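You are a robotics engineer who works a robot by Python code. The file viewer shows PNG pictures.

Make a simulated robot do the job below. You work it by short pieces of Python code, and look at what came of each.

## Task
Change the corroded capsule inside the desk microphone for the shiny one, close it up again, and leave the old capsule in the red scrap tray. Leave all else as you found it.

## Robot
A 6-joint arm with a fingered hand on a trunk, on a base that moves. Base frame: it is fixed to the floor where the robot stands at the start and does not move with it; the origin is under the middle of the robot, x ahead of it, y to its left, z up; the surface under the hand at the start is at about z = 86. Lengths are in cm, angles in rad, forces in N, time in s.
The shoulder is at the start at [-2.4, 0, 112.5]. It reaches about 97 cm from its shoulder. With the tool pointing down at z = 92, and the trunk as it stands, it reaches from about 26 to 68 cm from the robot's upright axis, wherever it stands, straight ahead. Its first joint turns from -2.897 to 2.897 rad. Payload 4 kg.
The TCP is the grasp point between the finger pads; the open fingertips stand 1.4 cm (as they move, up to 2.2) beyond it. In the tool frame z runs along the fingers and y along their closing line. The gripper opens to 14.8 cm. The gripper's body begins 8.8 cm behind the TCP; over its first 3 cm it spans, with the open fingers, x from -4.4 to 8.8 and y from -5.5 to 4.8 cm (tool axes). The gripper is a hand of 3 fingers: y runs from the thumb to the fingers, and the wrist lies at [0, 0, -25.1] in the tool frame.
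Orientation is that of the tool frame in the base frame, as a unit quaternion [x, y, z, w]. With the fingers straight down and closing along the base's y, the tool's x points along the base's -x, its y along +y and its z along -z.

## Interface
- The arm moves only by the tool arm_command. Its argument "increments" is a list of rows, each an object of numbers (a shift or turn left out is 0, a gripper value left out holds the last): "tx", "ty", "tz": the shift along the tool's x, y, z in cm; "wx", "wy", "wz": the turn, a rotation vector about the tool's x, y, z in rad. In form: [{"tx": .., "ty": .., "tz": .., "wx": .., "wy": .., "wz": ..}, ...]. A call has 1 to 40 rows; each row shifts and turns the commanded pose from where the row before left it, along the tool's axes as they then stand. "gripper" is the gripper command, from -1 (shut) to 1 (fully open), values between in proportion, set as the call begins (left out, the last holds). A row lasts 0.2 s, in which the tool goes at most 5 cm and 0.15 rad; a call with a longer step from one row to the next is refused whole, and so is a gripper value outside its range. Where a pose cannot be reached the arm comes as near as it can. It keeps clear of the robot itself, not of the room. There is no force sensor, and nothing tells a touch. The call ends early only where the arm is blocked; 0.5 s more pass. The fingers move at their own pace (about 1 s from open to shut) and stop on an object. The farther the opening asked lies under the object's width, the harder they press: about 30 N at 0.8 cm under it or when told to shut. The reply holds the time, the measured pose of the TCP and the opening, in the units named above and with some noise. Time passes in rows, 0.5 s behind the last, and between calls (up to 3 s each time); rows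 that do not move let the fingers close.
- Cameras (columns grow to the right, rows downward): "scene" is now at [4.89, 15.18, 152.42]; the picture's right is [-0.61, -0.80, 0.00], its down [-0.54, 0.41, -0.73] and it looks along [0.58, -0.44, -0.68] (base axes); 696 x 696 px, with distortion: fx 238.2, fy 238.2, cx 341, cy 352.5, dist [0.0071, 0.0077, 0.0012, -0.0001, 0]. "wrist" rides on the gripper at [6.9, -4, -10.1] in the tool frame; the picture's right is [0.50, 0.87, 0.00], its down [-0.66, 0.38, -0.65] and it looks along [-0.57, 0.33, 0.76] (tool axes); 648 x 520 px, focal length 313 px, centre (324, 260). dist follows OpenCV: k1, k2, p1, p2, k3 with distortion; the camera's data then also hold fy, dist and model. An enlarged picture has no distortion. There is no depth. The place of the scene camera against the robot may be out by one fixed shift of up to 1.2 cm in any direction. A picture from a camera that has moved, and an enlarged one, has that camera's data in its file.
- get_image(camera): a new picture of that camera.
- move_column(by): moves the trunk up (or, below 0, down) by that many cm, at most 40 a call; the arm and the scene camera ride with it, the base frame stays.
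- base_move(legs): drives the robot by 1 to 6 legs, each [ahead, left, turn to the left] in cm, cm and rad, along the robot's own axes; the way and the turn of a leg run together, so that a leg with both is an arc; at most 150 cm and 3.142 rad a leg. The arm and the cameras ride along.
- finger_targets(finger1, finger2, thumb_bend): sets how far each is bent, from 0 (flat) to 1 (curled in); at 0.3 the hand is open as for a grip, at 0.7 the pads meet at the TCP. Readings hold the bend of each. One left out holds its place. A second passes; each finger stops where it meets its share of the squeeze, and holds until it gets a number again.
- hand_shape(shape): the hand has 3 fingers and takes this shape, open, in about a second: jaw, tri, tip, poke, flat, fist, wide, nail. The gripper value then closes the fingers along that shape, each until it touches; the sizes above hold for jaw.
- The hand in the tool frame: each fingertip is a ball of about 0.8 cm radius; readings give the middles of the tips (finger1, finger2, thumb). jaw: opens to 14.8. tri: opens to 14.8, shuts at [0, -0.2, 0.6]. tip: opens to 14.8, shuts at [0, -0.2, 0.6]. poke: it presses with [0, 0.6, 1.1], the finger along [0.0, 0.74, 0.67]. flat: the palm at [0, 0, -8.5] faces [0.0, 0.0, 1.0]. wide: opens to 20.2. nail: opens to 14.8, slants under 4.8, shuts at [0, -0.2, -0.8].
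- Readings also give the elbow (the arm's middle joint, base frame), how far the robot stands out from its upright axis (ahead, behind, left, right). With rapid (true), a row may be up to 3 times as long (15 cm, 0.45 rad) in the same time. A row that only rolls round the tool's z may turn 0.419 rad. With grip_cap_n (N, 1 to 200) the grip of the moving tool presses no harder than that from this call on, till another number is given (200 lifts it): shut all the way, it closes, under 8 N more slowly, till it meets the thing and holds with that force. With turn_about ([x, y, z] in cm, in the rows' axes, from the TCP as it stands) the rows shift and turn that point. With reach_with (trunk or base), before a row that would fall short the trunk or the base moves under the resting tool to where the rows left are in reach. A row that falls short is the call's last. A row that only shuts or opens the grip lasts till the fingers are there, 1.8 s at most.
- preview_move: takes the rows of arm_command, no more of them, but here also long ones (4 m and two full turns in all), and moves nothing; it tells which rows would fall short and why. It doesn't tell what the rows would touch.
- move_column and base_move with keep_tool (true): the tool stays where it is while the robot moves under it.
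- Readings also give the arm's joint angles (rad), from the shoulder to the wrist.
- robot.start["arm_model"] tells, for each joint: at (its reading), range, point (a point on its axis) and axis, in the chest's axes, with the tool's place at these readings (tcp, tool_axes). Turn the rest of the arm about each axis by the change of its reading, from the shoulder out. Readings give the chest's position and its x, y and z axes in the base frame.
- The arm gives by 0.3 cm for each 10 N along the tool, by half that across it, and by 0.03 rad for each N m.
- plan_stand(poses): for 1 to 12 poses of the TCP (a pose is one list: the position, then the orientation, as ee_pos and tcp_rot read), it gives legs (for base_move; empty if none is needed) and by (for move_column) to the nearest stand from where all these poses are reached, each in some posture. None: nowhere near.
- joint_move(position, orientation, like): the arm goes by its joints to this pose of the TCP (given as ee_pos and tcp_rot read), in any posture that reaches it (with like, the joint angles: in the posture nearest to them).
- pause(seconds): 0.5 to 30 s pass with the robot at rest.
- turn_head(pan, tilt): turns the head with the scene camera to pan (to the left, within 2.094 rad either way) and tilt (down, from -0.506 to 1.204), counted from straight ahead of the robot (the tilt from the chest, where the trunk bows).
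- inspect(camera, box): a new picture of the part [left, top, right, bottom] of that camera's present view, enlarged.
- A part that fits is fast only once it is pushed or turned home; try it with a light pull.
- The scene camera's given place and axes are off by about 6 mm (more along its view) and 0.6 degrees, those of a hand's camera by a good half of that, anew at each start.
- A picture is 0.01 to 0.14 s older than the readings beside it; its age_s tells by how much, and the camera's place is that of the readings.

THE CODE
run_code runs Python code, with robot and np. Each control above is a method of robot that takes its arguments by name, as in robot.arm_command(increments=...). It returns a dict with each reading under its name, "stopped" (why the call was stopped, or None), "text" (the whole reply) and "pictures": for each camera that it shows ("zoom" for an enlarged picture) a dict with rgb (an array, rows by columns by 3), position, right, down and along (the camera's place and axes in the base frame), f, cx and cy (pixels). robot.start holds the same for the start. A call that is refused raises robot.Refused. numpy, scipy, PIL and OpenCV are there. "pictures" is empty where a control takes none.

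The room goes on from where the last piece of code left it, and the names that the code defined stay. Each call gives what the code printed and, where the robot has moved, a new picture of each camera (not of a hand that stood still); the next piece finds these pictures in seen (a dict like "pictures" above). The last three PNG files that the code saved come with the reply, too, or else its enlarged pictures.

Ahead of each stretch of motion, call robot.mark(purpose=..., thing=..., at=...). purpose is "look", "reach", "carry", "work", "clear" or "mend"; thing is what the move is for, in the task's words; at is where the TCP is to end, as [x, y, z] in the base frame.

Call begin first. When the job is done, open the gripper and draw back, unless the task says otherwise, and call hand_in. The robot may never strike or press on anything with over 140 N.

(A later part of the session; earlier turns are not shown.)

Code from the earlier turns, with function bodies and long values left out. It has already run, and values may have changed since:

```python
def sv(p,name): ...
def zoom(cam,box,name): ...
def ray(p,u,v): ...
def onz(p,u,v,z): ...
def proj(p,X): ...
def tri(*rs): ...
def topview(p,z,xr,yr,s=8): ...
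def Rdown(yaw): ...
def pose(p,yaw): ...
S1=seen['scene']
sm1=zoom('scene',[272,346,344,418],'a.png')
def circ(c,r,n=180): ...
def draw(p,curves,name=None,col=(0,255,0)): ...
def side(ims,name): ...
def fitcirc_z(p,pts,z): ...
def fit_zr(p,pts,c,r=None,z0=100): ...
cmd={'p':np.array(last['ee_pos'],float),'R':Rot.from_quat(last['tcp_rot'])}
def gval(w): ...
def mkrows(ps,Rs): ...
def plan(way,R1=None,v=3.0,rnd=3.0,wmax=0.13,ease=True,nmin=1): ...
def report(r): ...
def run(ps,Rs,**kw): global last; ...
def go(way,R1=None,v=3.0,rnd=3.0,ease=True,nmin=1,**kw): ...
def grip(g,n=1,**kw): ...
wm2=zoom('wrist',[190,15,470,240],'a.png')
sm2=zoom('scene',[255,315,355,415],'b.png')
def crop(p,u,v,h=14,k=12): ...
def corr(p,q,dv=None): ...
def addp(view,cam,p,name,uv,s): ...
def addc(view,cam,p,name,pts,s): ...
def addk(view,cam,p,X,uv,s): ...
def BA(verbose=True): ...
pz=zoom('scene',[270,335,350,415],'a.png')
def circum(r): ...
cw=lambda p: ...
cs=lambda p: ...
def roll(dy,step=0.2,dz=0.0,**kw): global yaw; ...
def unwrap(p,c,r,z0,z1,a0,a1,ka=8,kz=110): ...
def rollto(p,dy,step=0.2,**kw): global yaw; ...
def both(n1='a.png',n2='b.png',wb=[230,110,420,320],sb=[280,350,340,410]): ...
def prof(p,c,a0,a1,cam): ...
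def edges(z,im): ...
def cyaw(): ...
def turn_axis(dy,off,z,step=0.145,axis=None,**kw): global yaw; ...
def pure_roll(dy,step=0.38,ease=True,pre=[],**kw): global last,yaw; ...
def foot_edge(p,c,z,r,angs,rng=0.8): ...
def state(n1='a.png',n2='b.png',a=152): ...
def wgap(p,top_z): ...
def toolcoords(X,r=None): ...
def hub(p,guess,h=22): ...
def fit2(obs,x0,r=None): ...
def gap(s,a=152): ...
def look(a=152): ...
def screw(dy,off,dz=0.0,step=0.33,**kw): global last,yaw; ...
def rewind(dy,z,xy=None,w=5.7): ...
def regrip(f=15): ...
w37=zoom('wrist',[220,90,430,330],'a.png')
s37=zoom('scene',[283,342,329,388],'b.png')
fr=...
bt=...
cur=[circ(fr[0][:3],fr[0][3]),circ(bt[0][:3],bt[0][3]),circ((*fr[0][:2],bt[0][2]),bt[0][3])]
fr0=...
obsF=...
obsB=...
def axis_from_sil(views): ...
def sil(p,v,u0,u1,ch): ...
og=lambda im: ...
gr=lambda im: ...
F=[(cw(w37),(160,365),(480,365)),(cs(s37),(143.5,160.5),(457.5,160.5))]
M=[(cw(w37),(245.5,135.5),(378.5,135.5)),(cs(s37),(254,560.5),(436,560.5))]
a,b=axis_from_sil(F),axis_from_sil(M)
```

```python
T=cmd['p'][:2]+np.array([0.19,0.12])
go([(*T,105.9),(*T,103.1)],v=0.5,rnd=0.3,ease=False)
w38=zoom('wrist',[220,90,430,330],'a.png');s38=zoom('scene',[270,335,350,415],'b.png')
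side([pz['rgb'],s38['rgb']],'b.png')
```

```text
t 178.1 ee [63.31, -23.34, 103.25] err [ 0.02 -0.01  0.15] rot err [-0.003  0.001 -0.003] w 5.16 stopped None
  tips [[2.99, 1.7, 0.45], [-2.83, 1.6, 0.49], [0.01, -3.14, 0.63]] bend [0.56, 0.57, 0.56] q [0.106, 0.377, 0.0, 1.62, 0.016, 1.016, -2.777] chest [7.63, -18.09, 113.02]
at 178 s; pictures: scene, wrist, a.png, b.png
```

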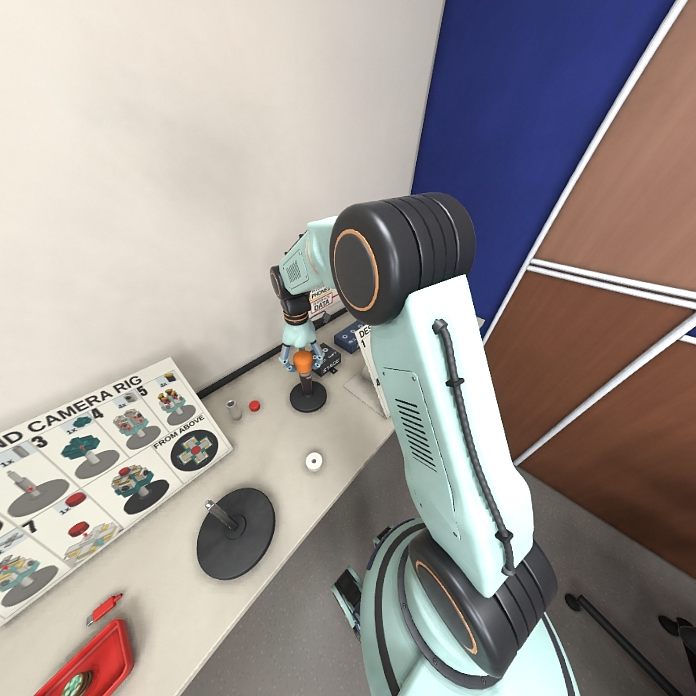

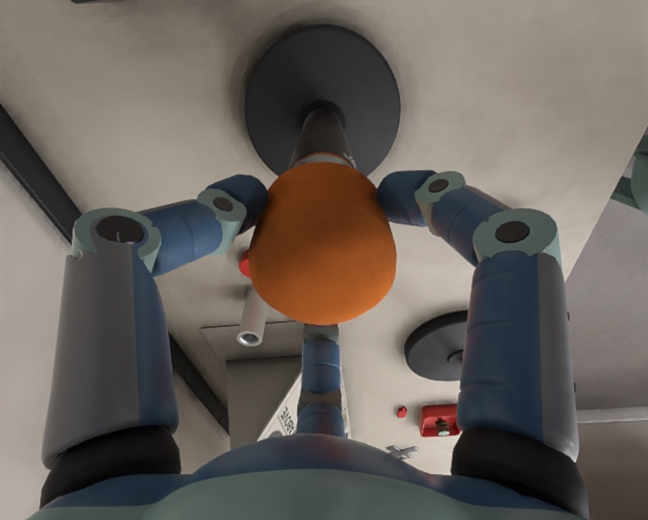

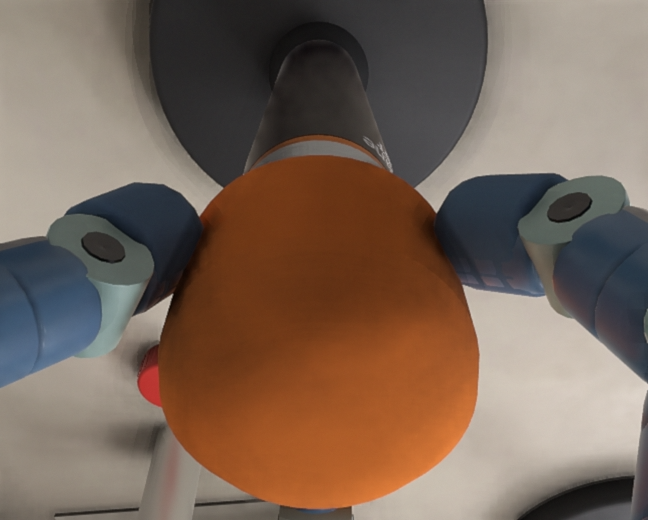

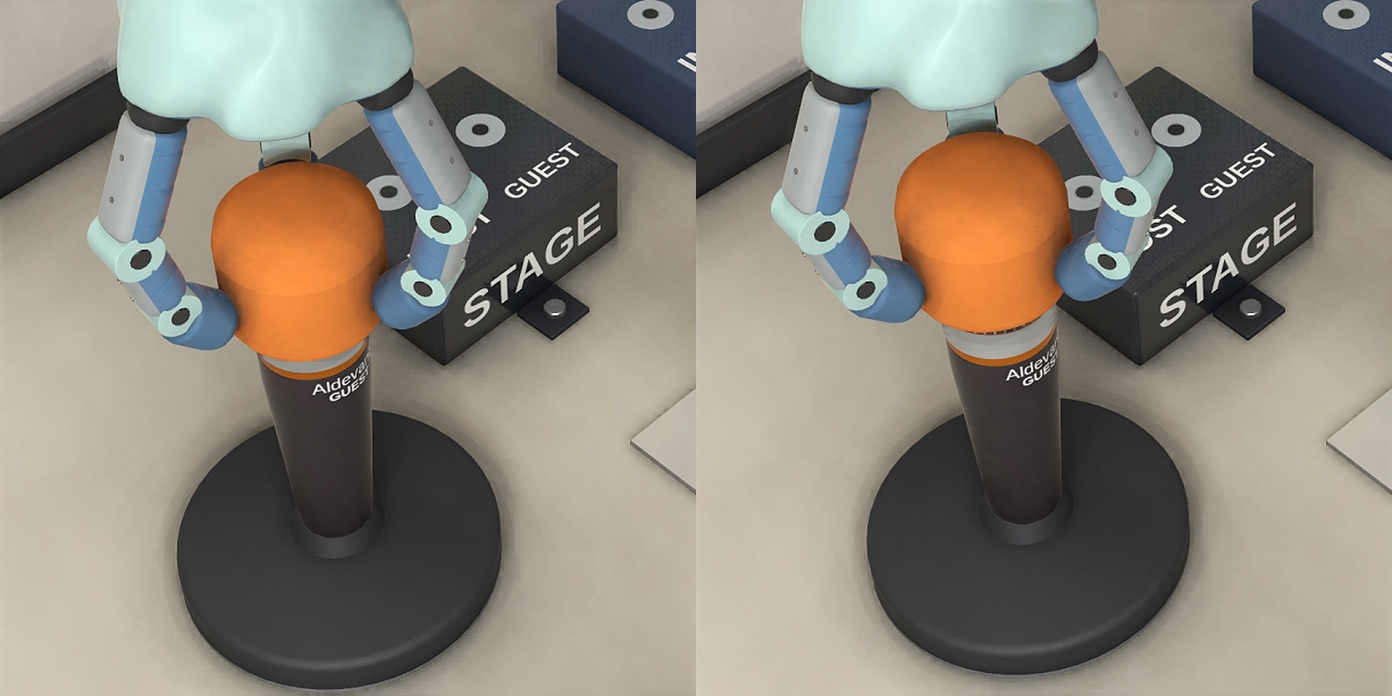

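```python
robot.mark(purpose='work',thing='foam cover of the desk microphone',at=[63.3,-23.35,102.45])
go([(*T,101.95)],v=0.25,ease=False)
s39=zoom('scene',[270,335,350,415],'b.png')
side([pz['rgb'],s39['rgb']],'b.png')
def foamgap(p,c):
    z,im=prof(p,c,145,159,cs);o=im[:,0]-im[:,2];h=55
    idx=np.nonzero(np.diff((o>h).astype(int)))[0];return z[idx]
print(foamgap(pz,(62.62,-23.27)),foamgap(s39,(63.2,-23.36)))
```

```text
t 179.3 ee [63.28, -23.46, 102.4] err [-0.01 -0.13  0.45] rot err [-0.002 -0.001 -0.003] w 5.18 stopped None
  tips [[2.86, 1.77, 0.47], [-2.78, 1.68, 0.47], [0.05, -3.16, 0.5]] bend [0.56, 0.57, 0.56] q [0.11, 0.389, 0.0, 1.628, 0.019, 0.991, -2.782] chest [7.59, -18.04, 113.03]
[99.62  99.075 98.675] [99.775 99.205 98.805]
at 179 s; pictures: scene, wrist, b.png
```

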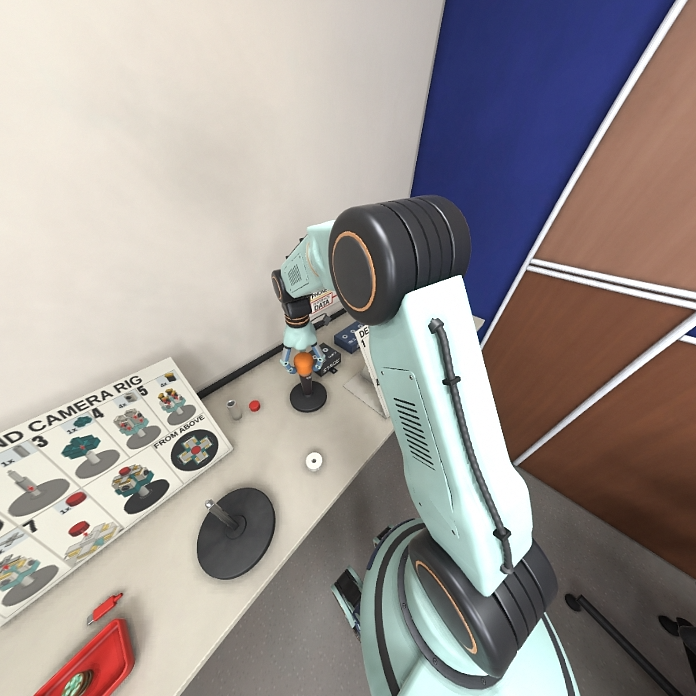

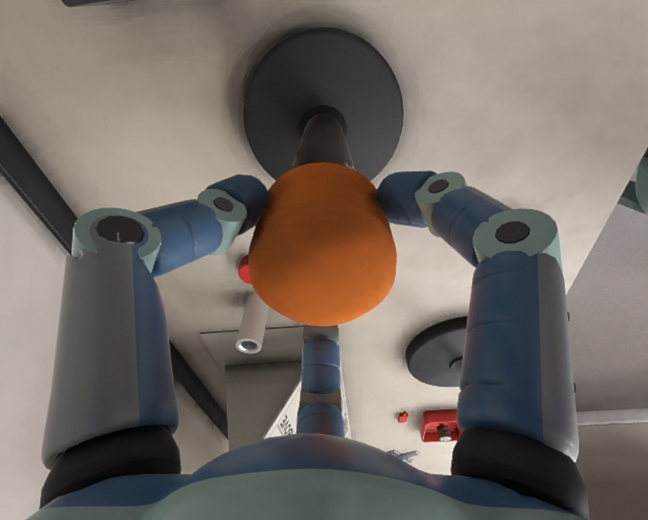

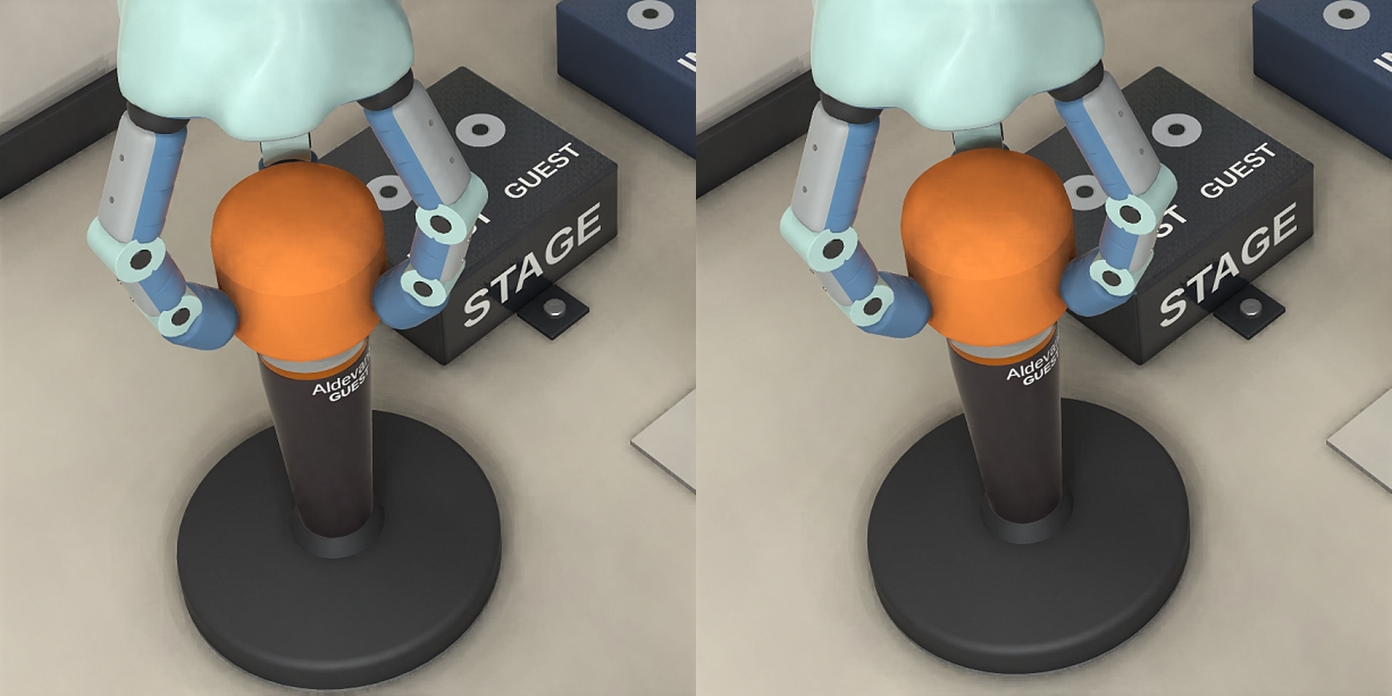

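```python
zs=[101.85,101.85,102.2,102.42,102.55]
run([np.array([*T,z]) for z in zs],[cmd['R']]*len(zs))
s40=zoom('scene',[270,335,350,415],'b.png')
print(foamgap(s39,(63.2,-23.36)),foamgap(s40,(63.2,-23.36)))
```

```text
t 180.8 ee [63.37, -23.43, 102.63] err [ 0.08 -0.1   0.08] rot err [-0.003  0.001 -0.003] w 5.18 stopped None
  tips [[2.86, 1.77, 0.47], [-2.81, 1.63, 0.48], [0.0, -3.17, 0.62]] bend [0.56, 0.57, 0.56] q [0.11, 0.387, 0.0, 1.621, 0.017, 1.004, -2.782] chest [7.63, -18.06, 113.02]
[99.775 99.205 98.805] [100.125  99.205  98.8  ]
at 181 s; pictures: scene, wrist, b.png
```

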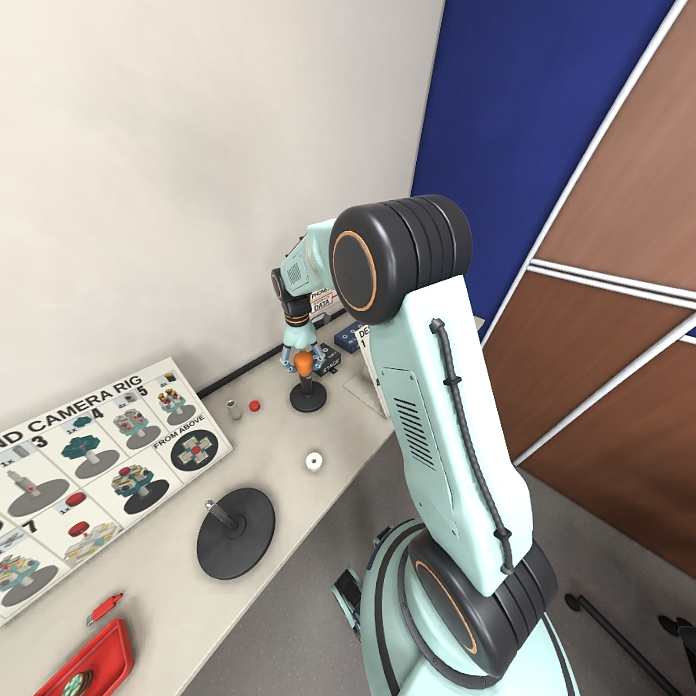

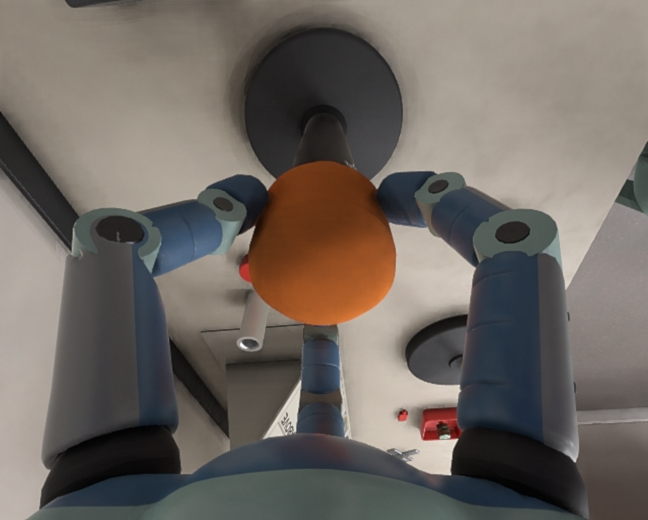

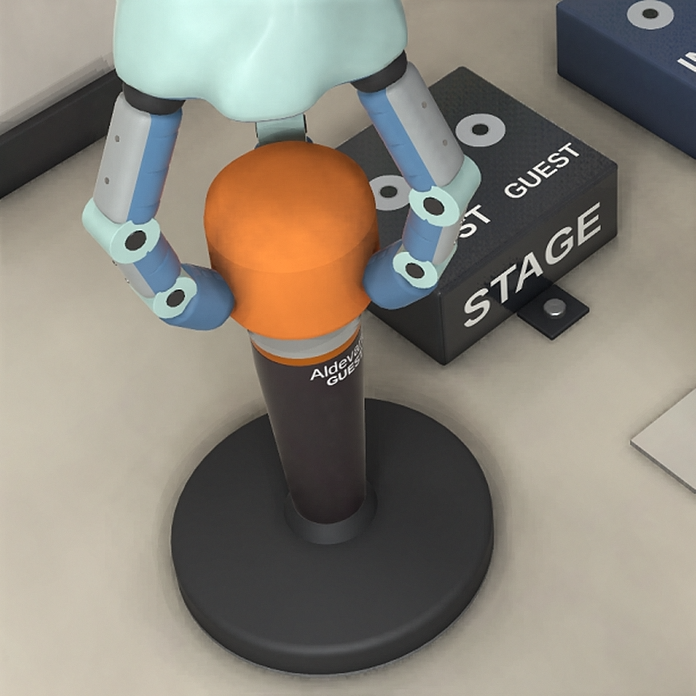

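```python
robot.mark(purpose='mend',thing='foam cover of the desk microphone',at=[63.3,-23.4,102.35])
go([(T[0]-0.03,T[1]-0.03,101.65)],v=0.23,ease=False,gripper=-1,grip_cap_n=25)
s41=zoom('scene',[270,335,350,415],'b.png')
print(foamgap(pz,(62.62,-23.27)),foamgap(sm1,(62.62,-23.27)),foamgap(sm2,(62.62,-23.27)),foamgap(s41,(63.2,-23.36)))
```

```text
t 181.8 ee [63.4, -23.41, 102.3] err [ 0.14 -0.05  0.65] rot err [ 0.002 -0.003 -0.003] w 5.21 stopped None
  tips [[2.86, 1.77, 0.47], [-2.81, 1.63, 0.48], [-0.05, -3.25, 0.5]] bend [0.56, 0.57, 0.56] q [0.11, 0.391, 0.0, 1.628, 0.017, 0.988, -2.782] chest [7.64, -17.96, 112.9]
[99.62  99.075 98.675] [99.61 99.06 98.66] [99.605 99.065 98.66 ] [99.75 99.19 98.79]
at 182 s; pictures: scene, wrist, b.png
```

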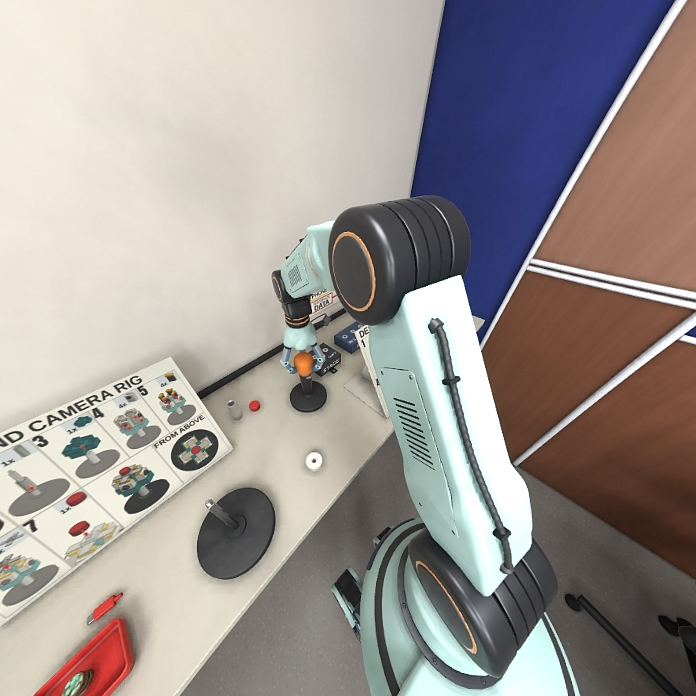

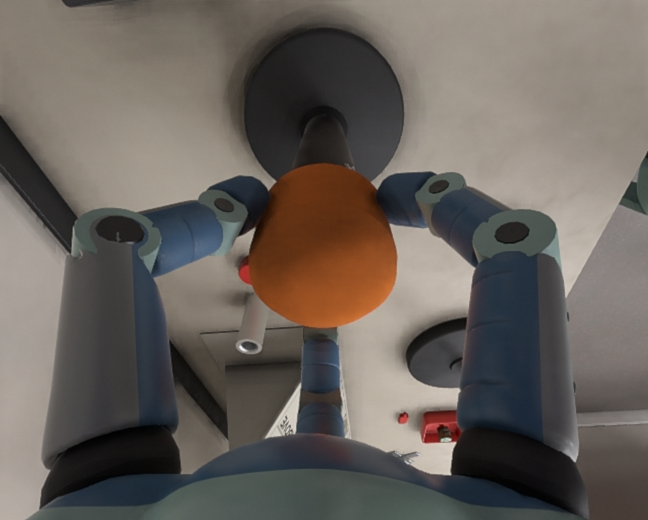

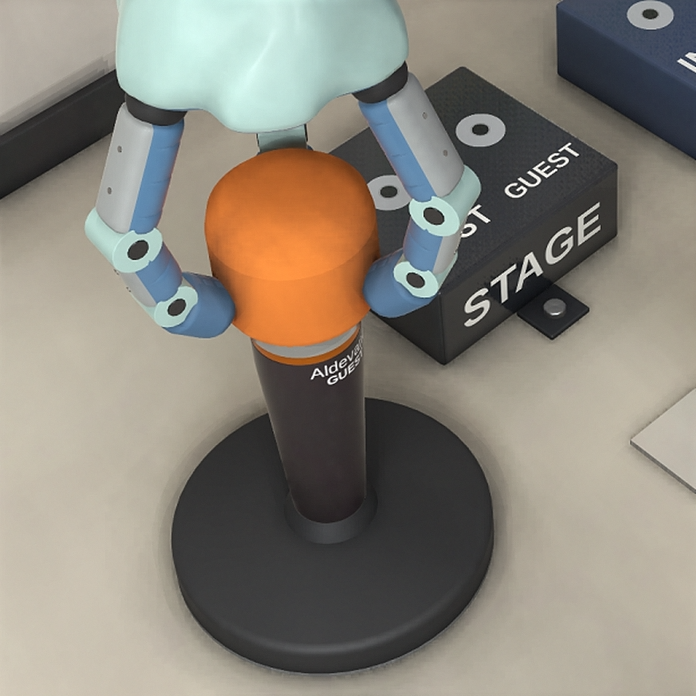

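```python
robot.mark(purpose='clear',thing='desk microphone',at=[50,-15,119])
x,y_=cmd['p'][:2]
run([np.array([x,y_,z]) for z in (101.9,102.0)],[cmd['R']]*2,gripper=gval(9.5))
go([(x,y_,111),(57,-19,116),(50,-15,119)],v=3.0,rnd=4,gripper=1.0)
s42=zoom('scene',[272,346,344,418],'a.png')
side([sm1['rgb'],s42['rgb']],'a.png')
print(foamgap(sm1,(62.62,-23.27)),foamgap(s42,(63.2,-23.36)))
pts=foot_edge(cs(s42),(63.2,-23.4),87.3,6.15,list(range(10,70,8))+list(range(250,310,8)));print('foot',fitcirc_z(cs(s42),pts,87.3))
side([S1['rgb'],robot.get_image(camera='scene')['pictures']['scene']['rgb']],'b.png')
t=zoom('scene',[20,580,150,696],'c.png')
```

```text
t 182.6 ee [63.26, -23.46, 102.06] err [ 0.   -0.1   0.06] rot err [ 0.002  0.001 -0.003] w 7.41 stopped None
  tips [[3.91, 2.28, 0.65], [-3.85, 2.25, 0.58], [-0.02, -4.5, 0.63]] bend [0.5, 0.5, 0.5] q [0.112, 0.391, 0.0, 1.634, 0.019, 0.986, -2.784] chest [7.83, -18.16, 112.97]
t 185.4 ee [50.08, -14.94, 119.08] err [0.08 0.06 0.08] rot err [ 0.002  0.001 -0.004] w 14.66 stopped None
  tips [[7.1, 4.06, 0.57], [-7.12, 4.08, 0.56], [-0.01, -8.22, 0.52]] bend [0.3, 0.3, 0.31] q [-0.087, -0.093, 0.0, 1.803, -0.012, 1.299, -2.573] chest [7.82, -18.15, 112.98]
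[99.61 99.06 98.66] [99.745 99.19  98.79 ]
foot (array([ 63.317, -23.418,   6.166]), np.float64(0.01812952921266131))
at 185 s; pictures: scene, wrist, a.png, b.png, c.png
```

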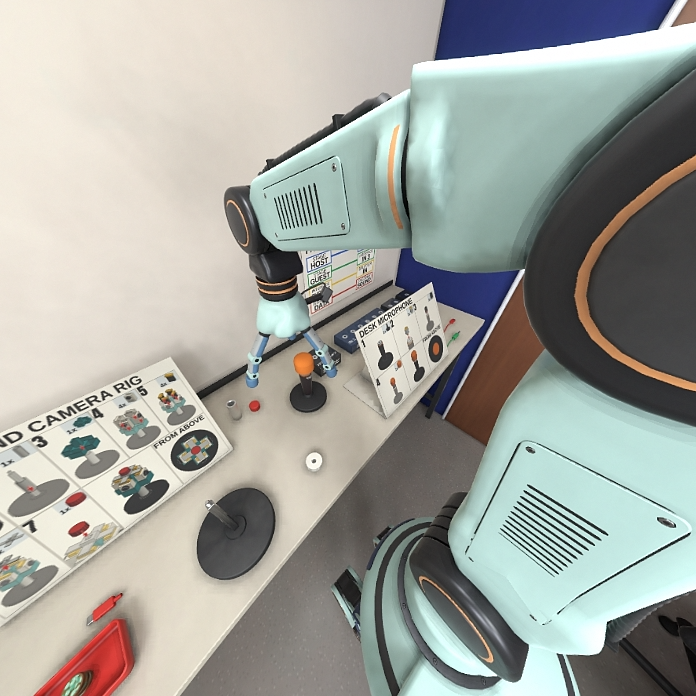

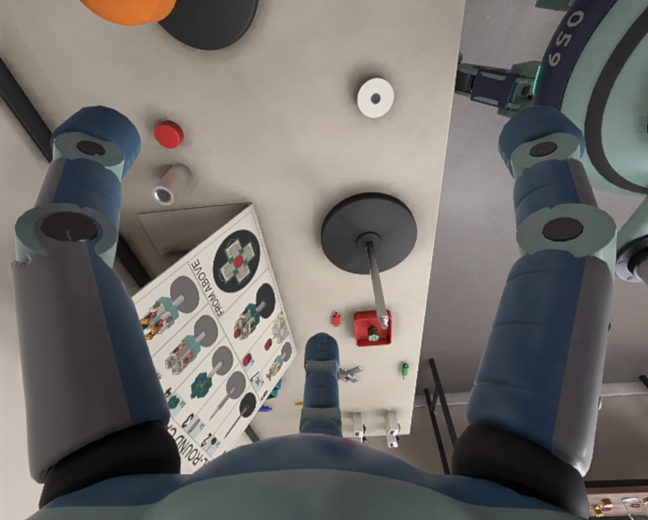

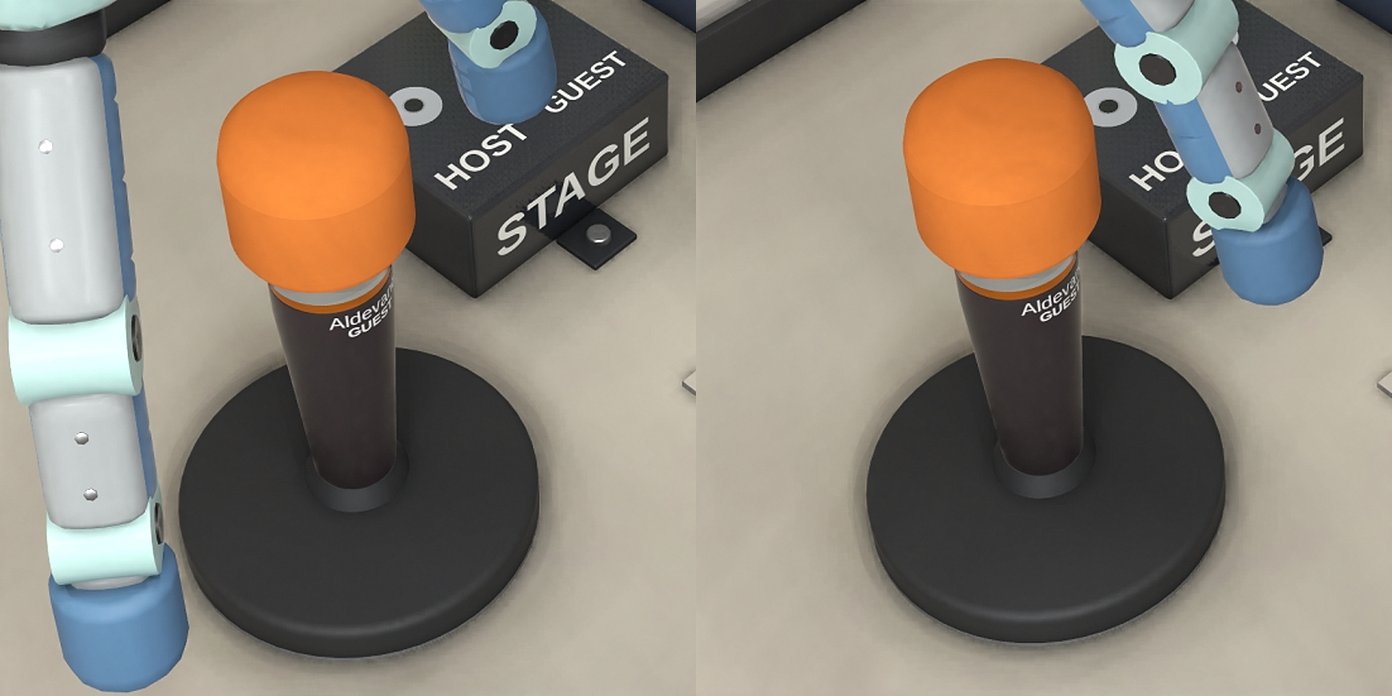

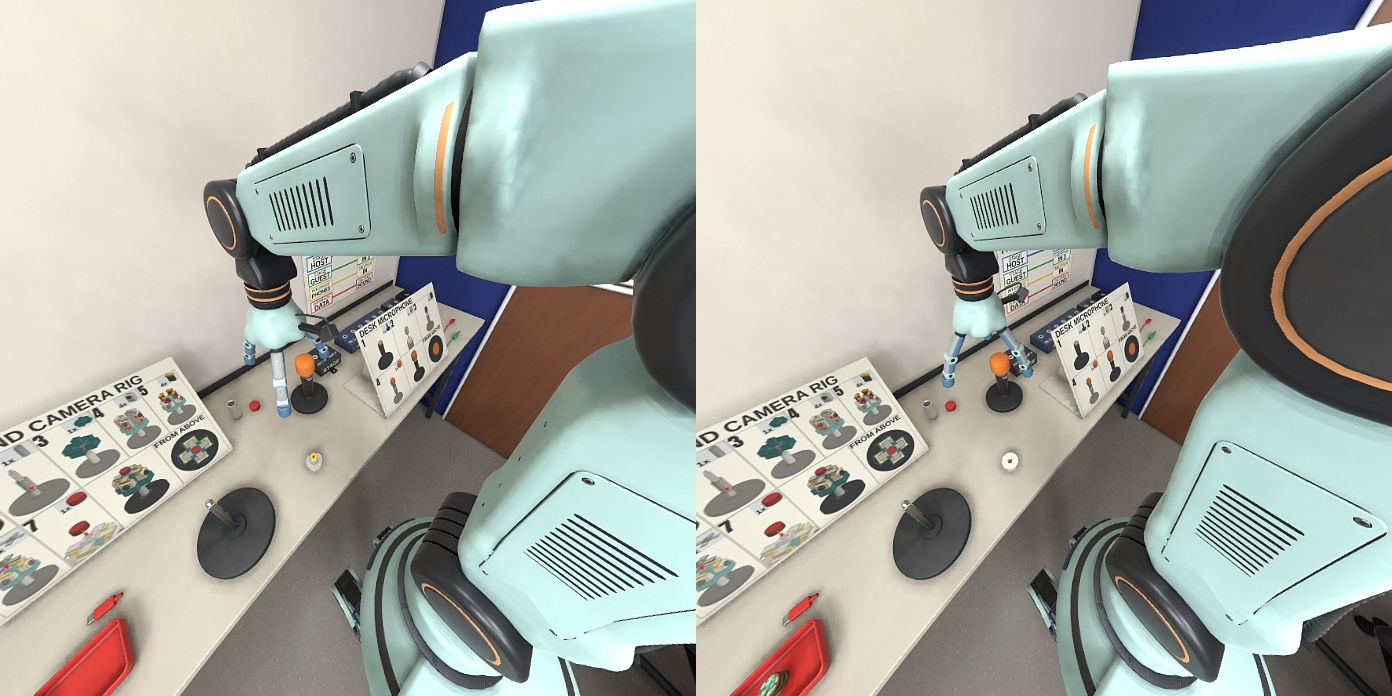

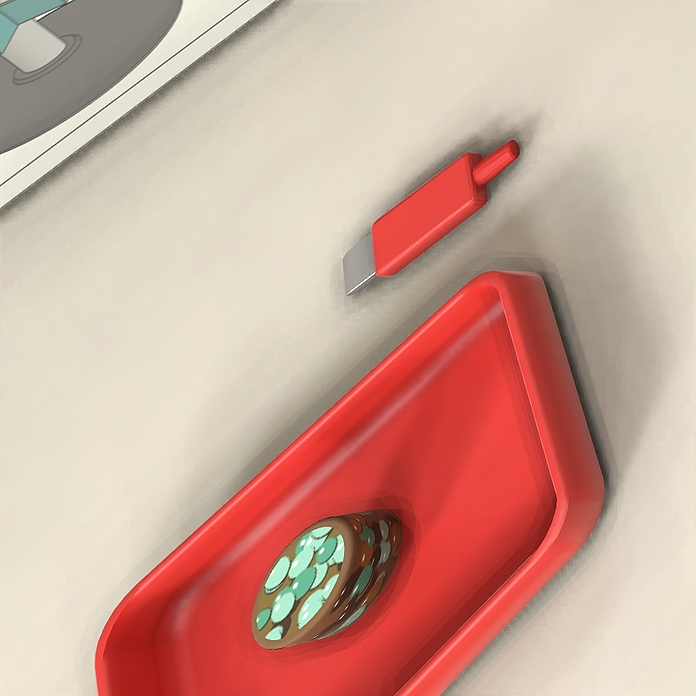

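Request:
hand_in()

```text
Handed in.
```

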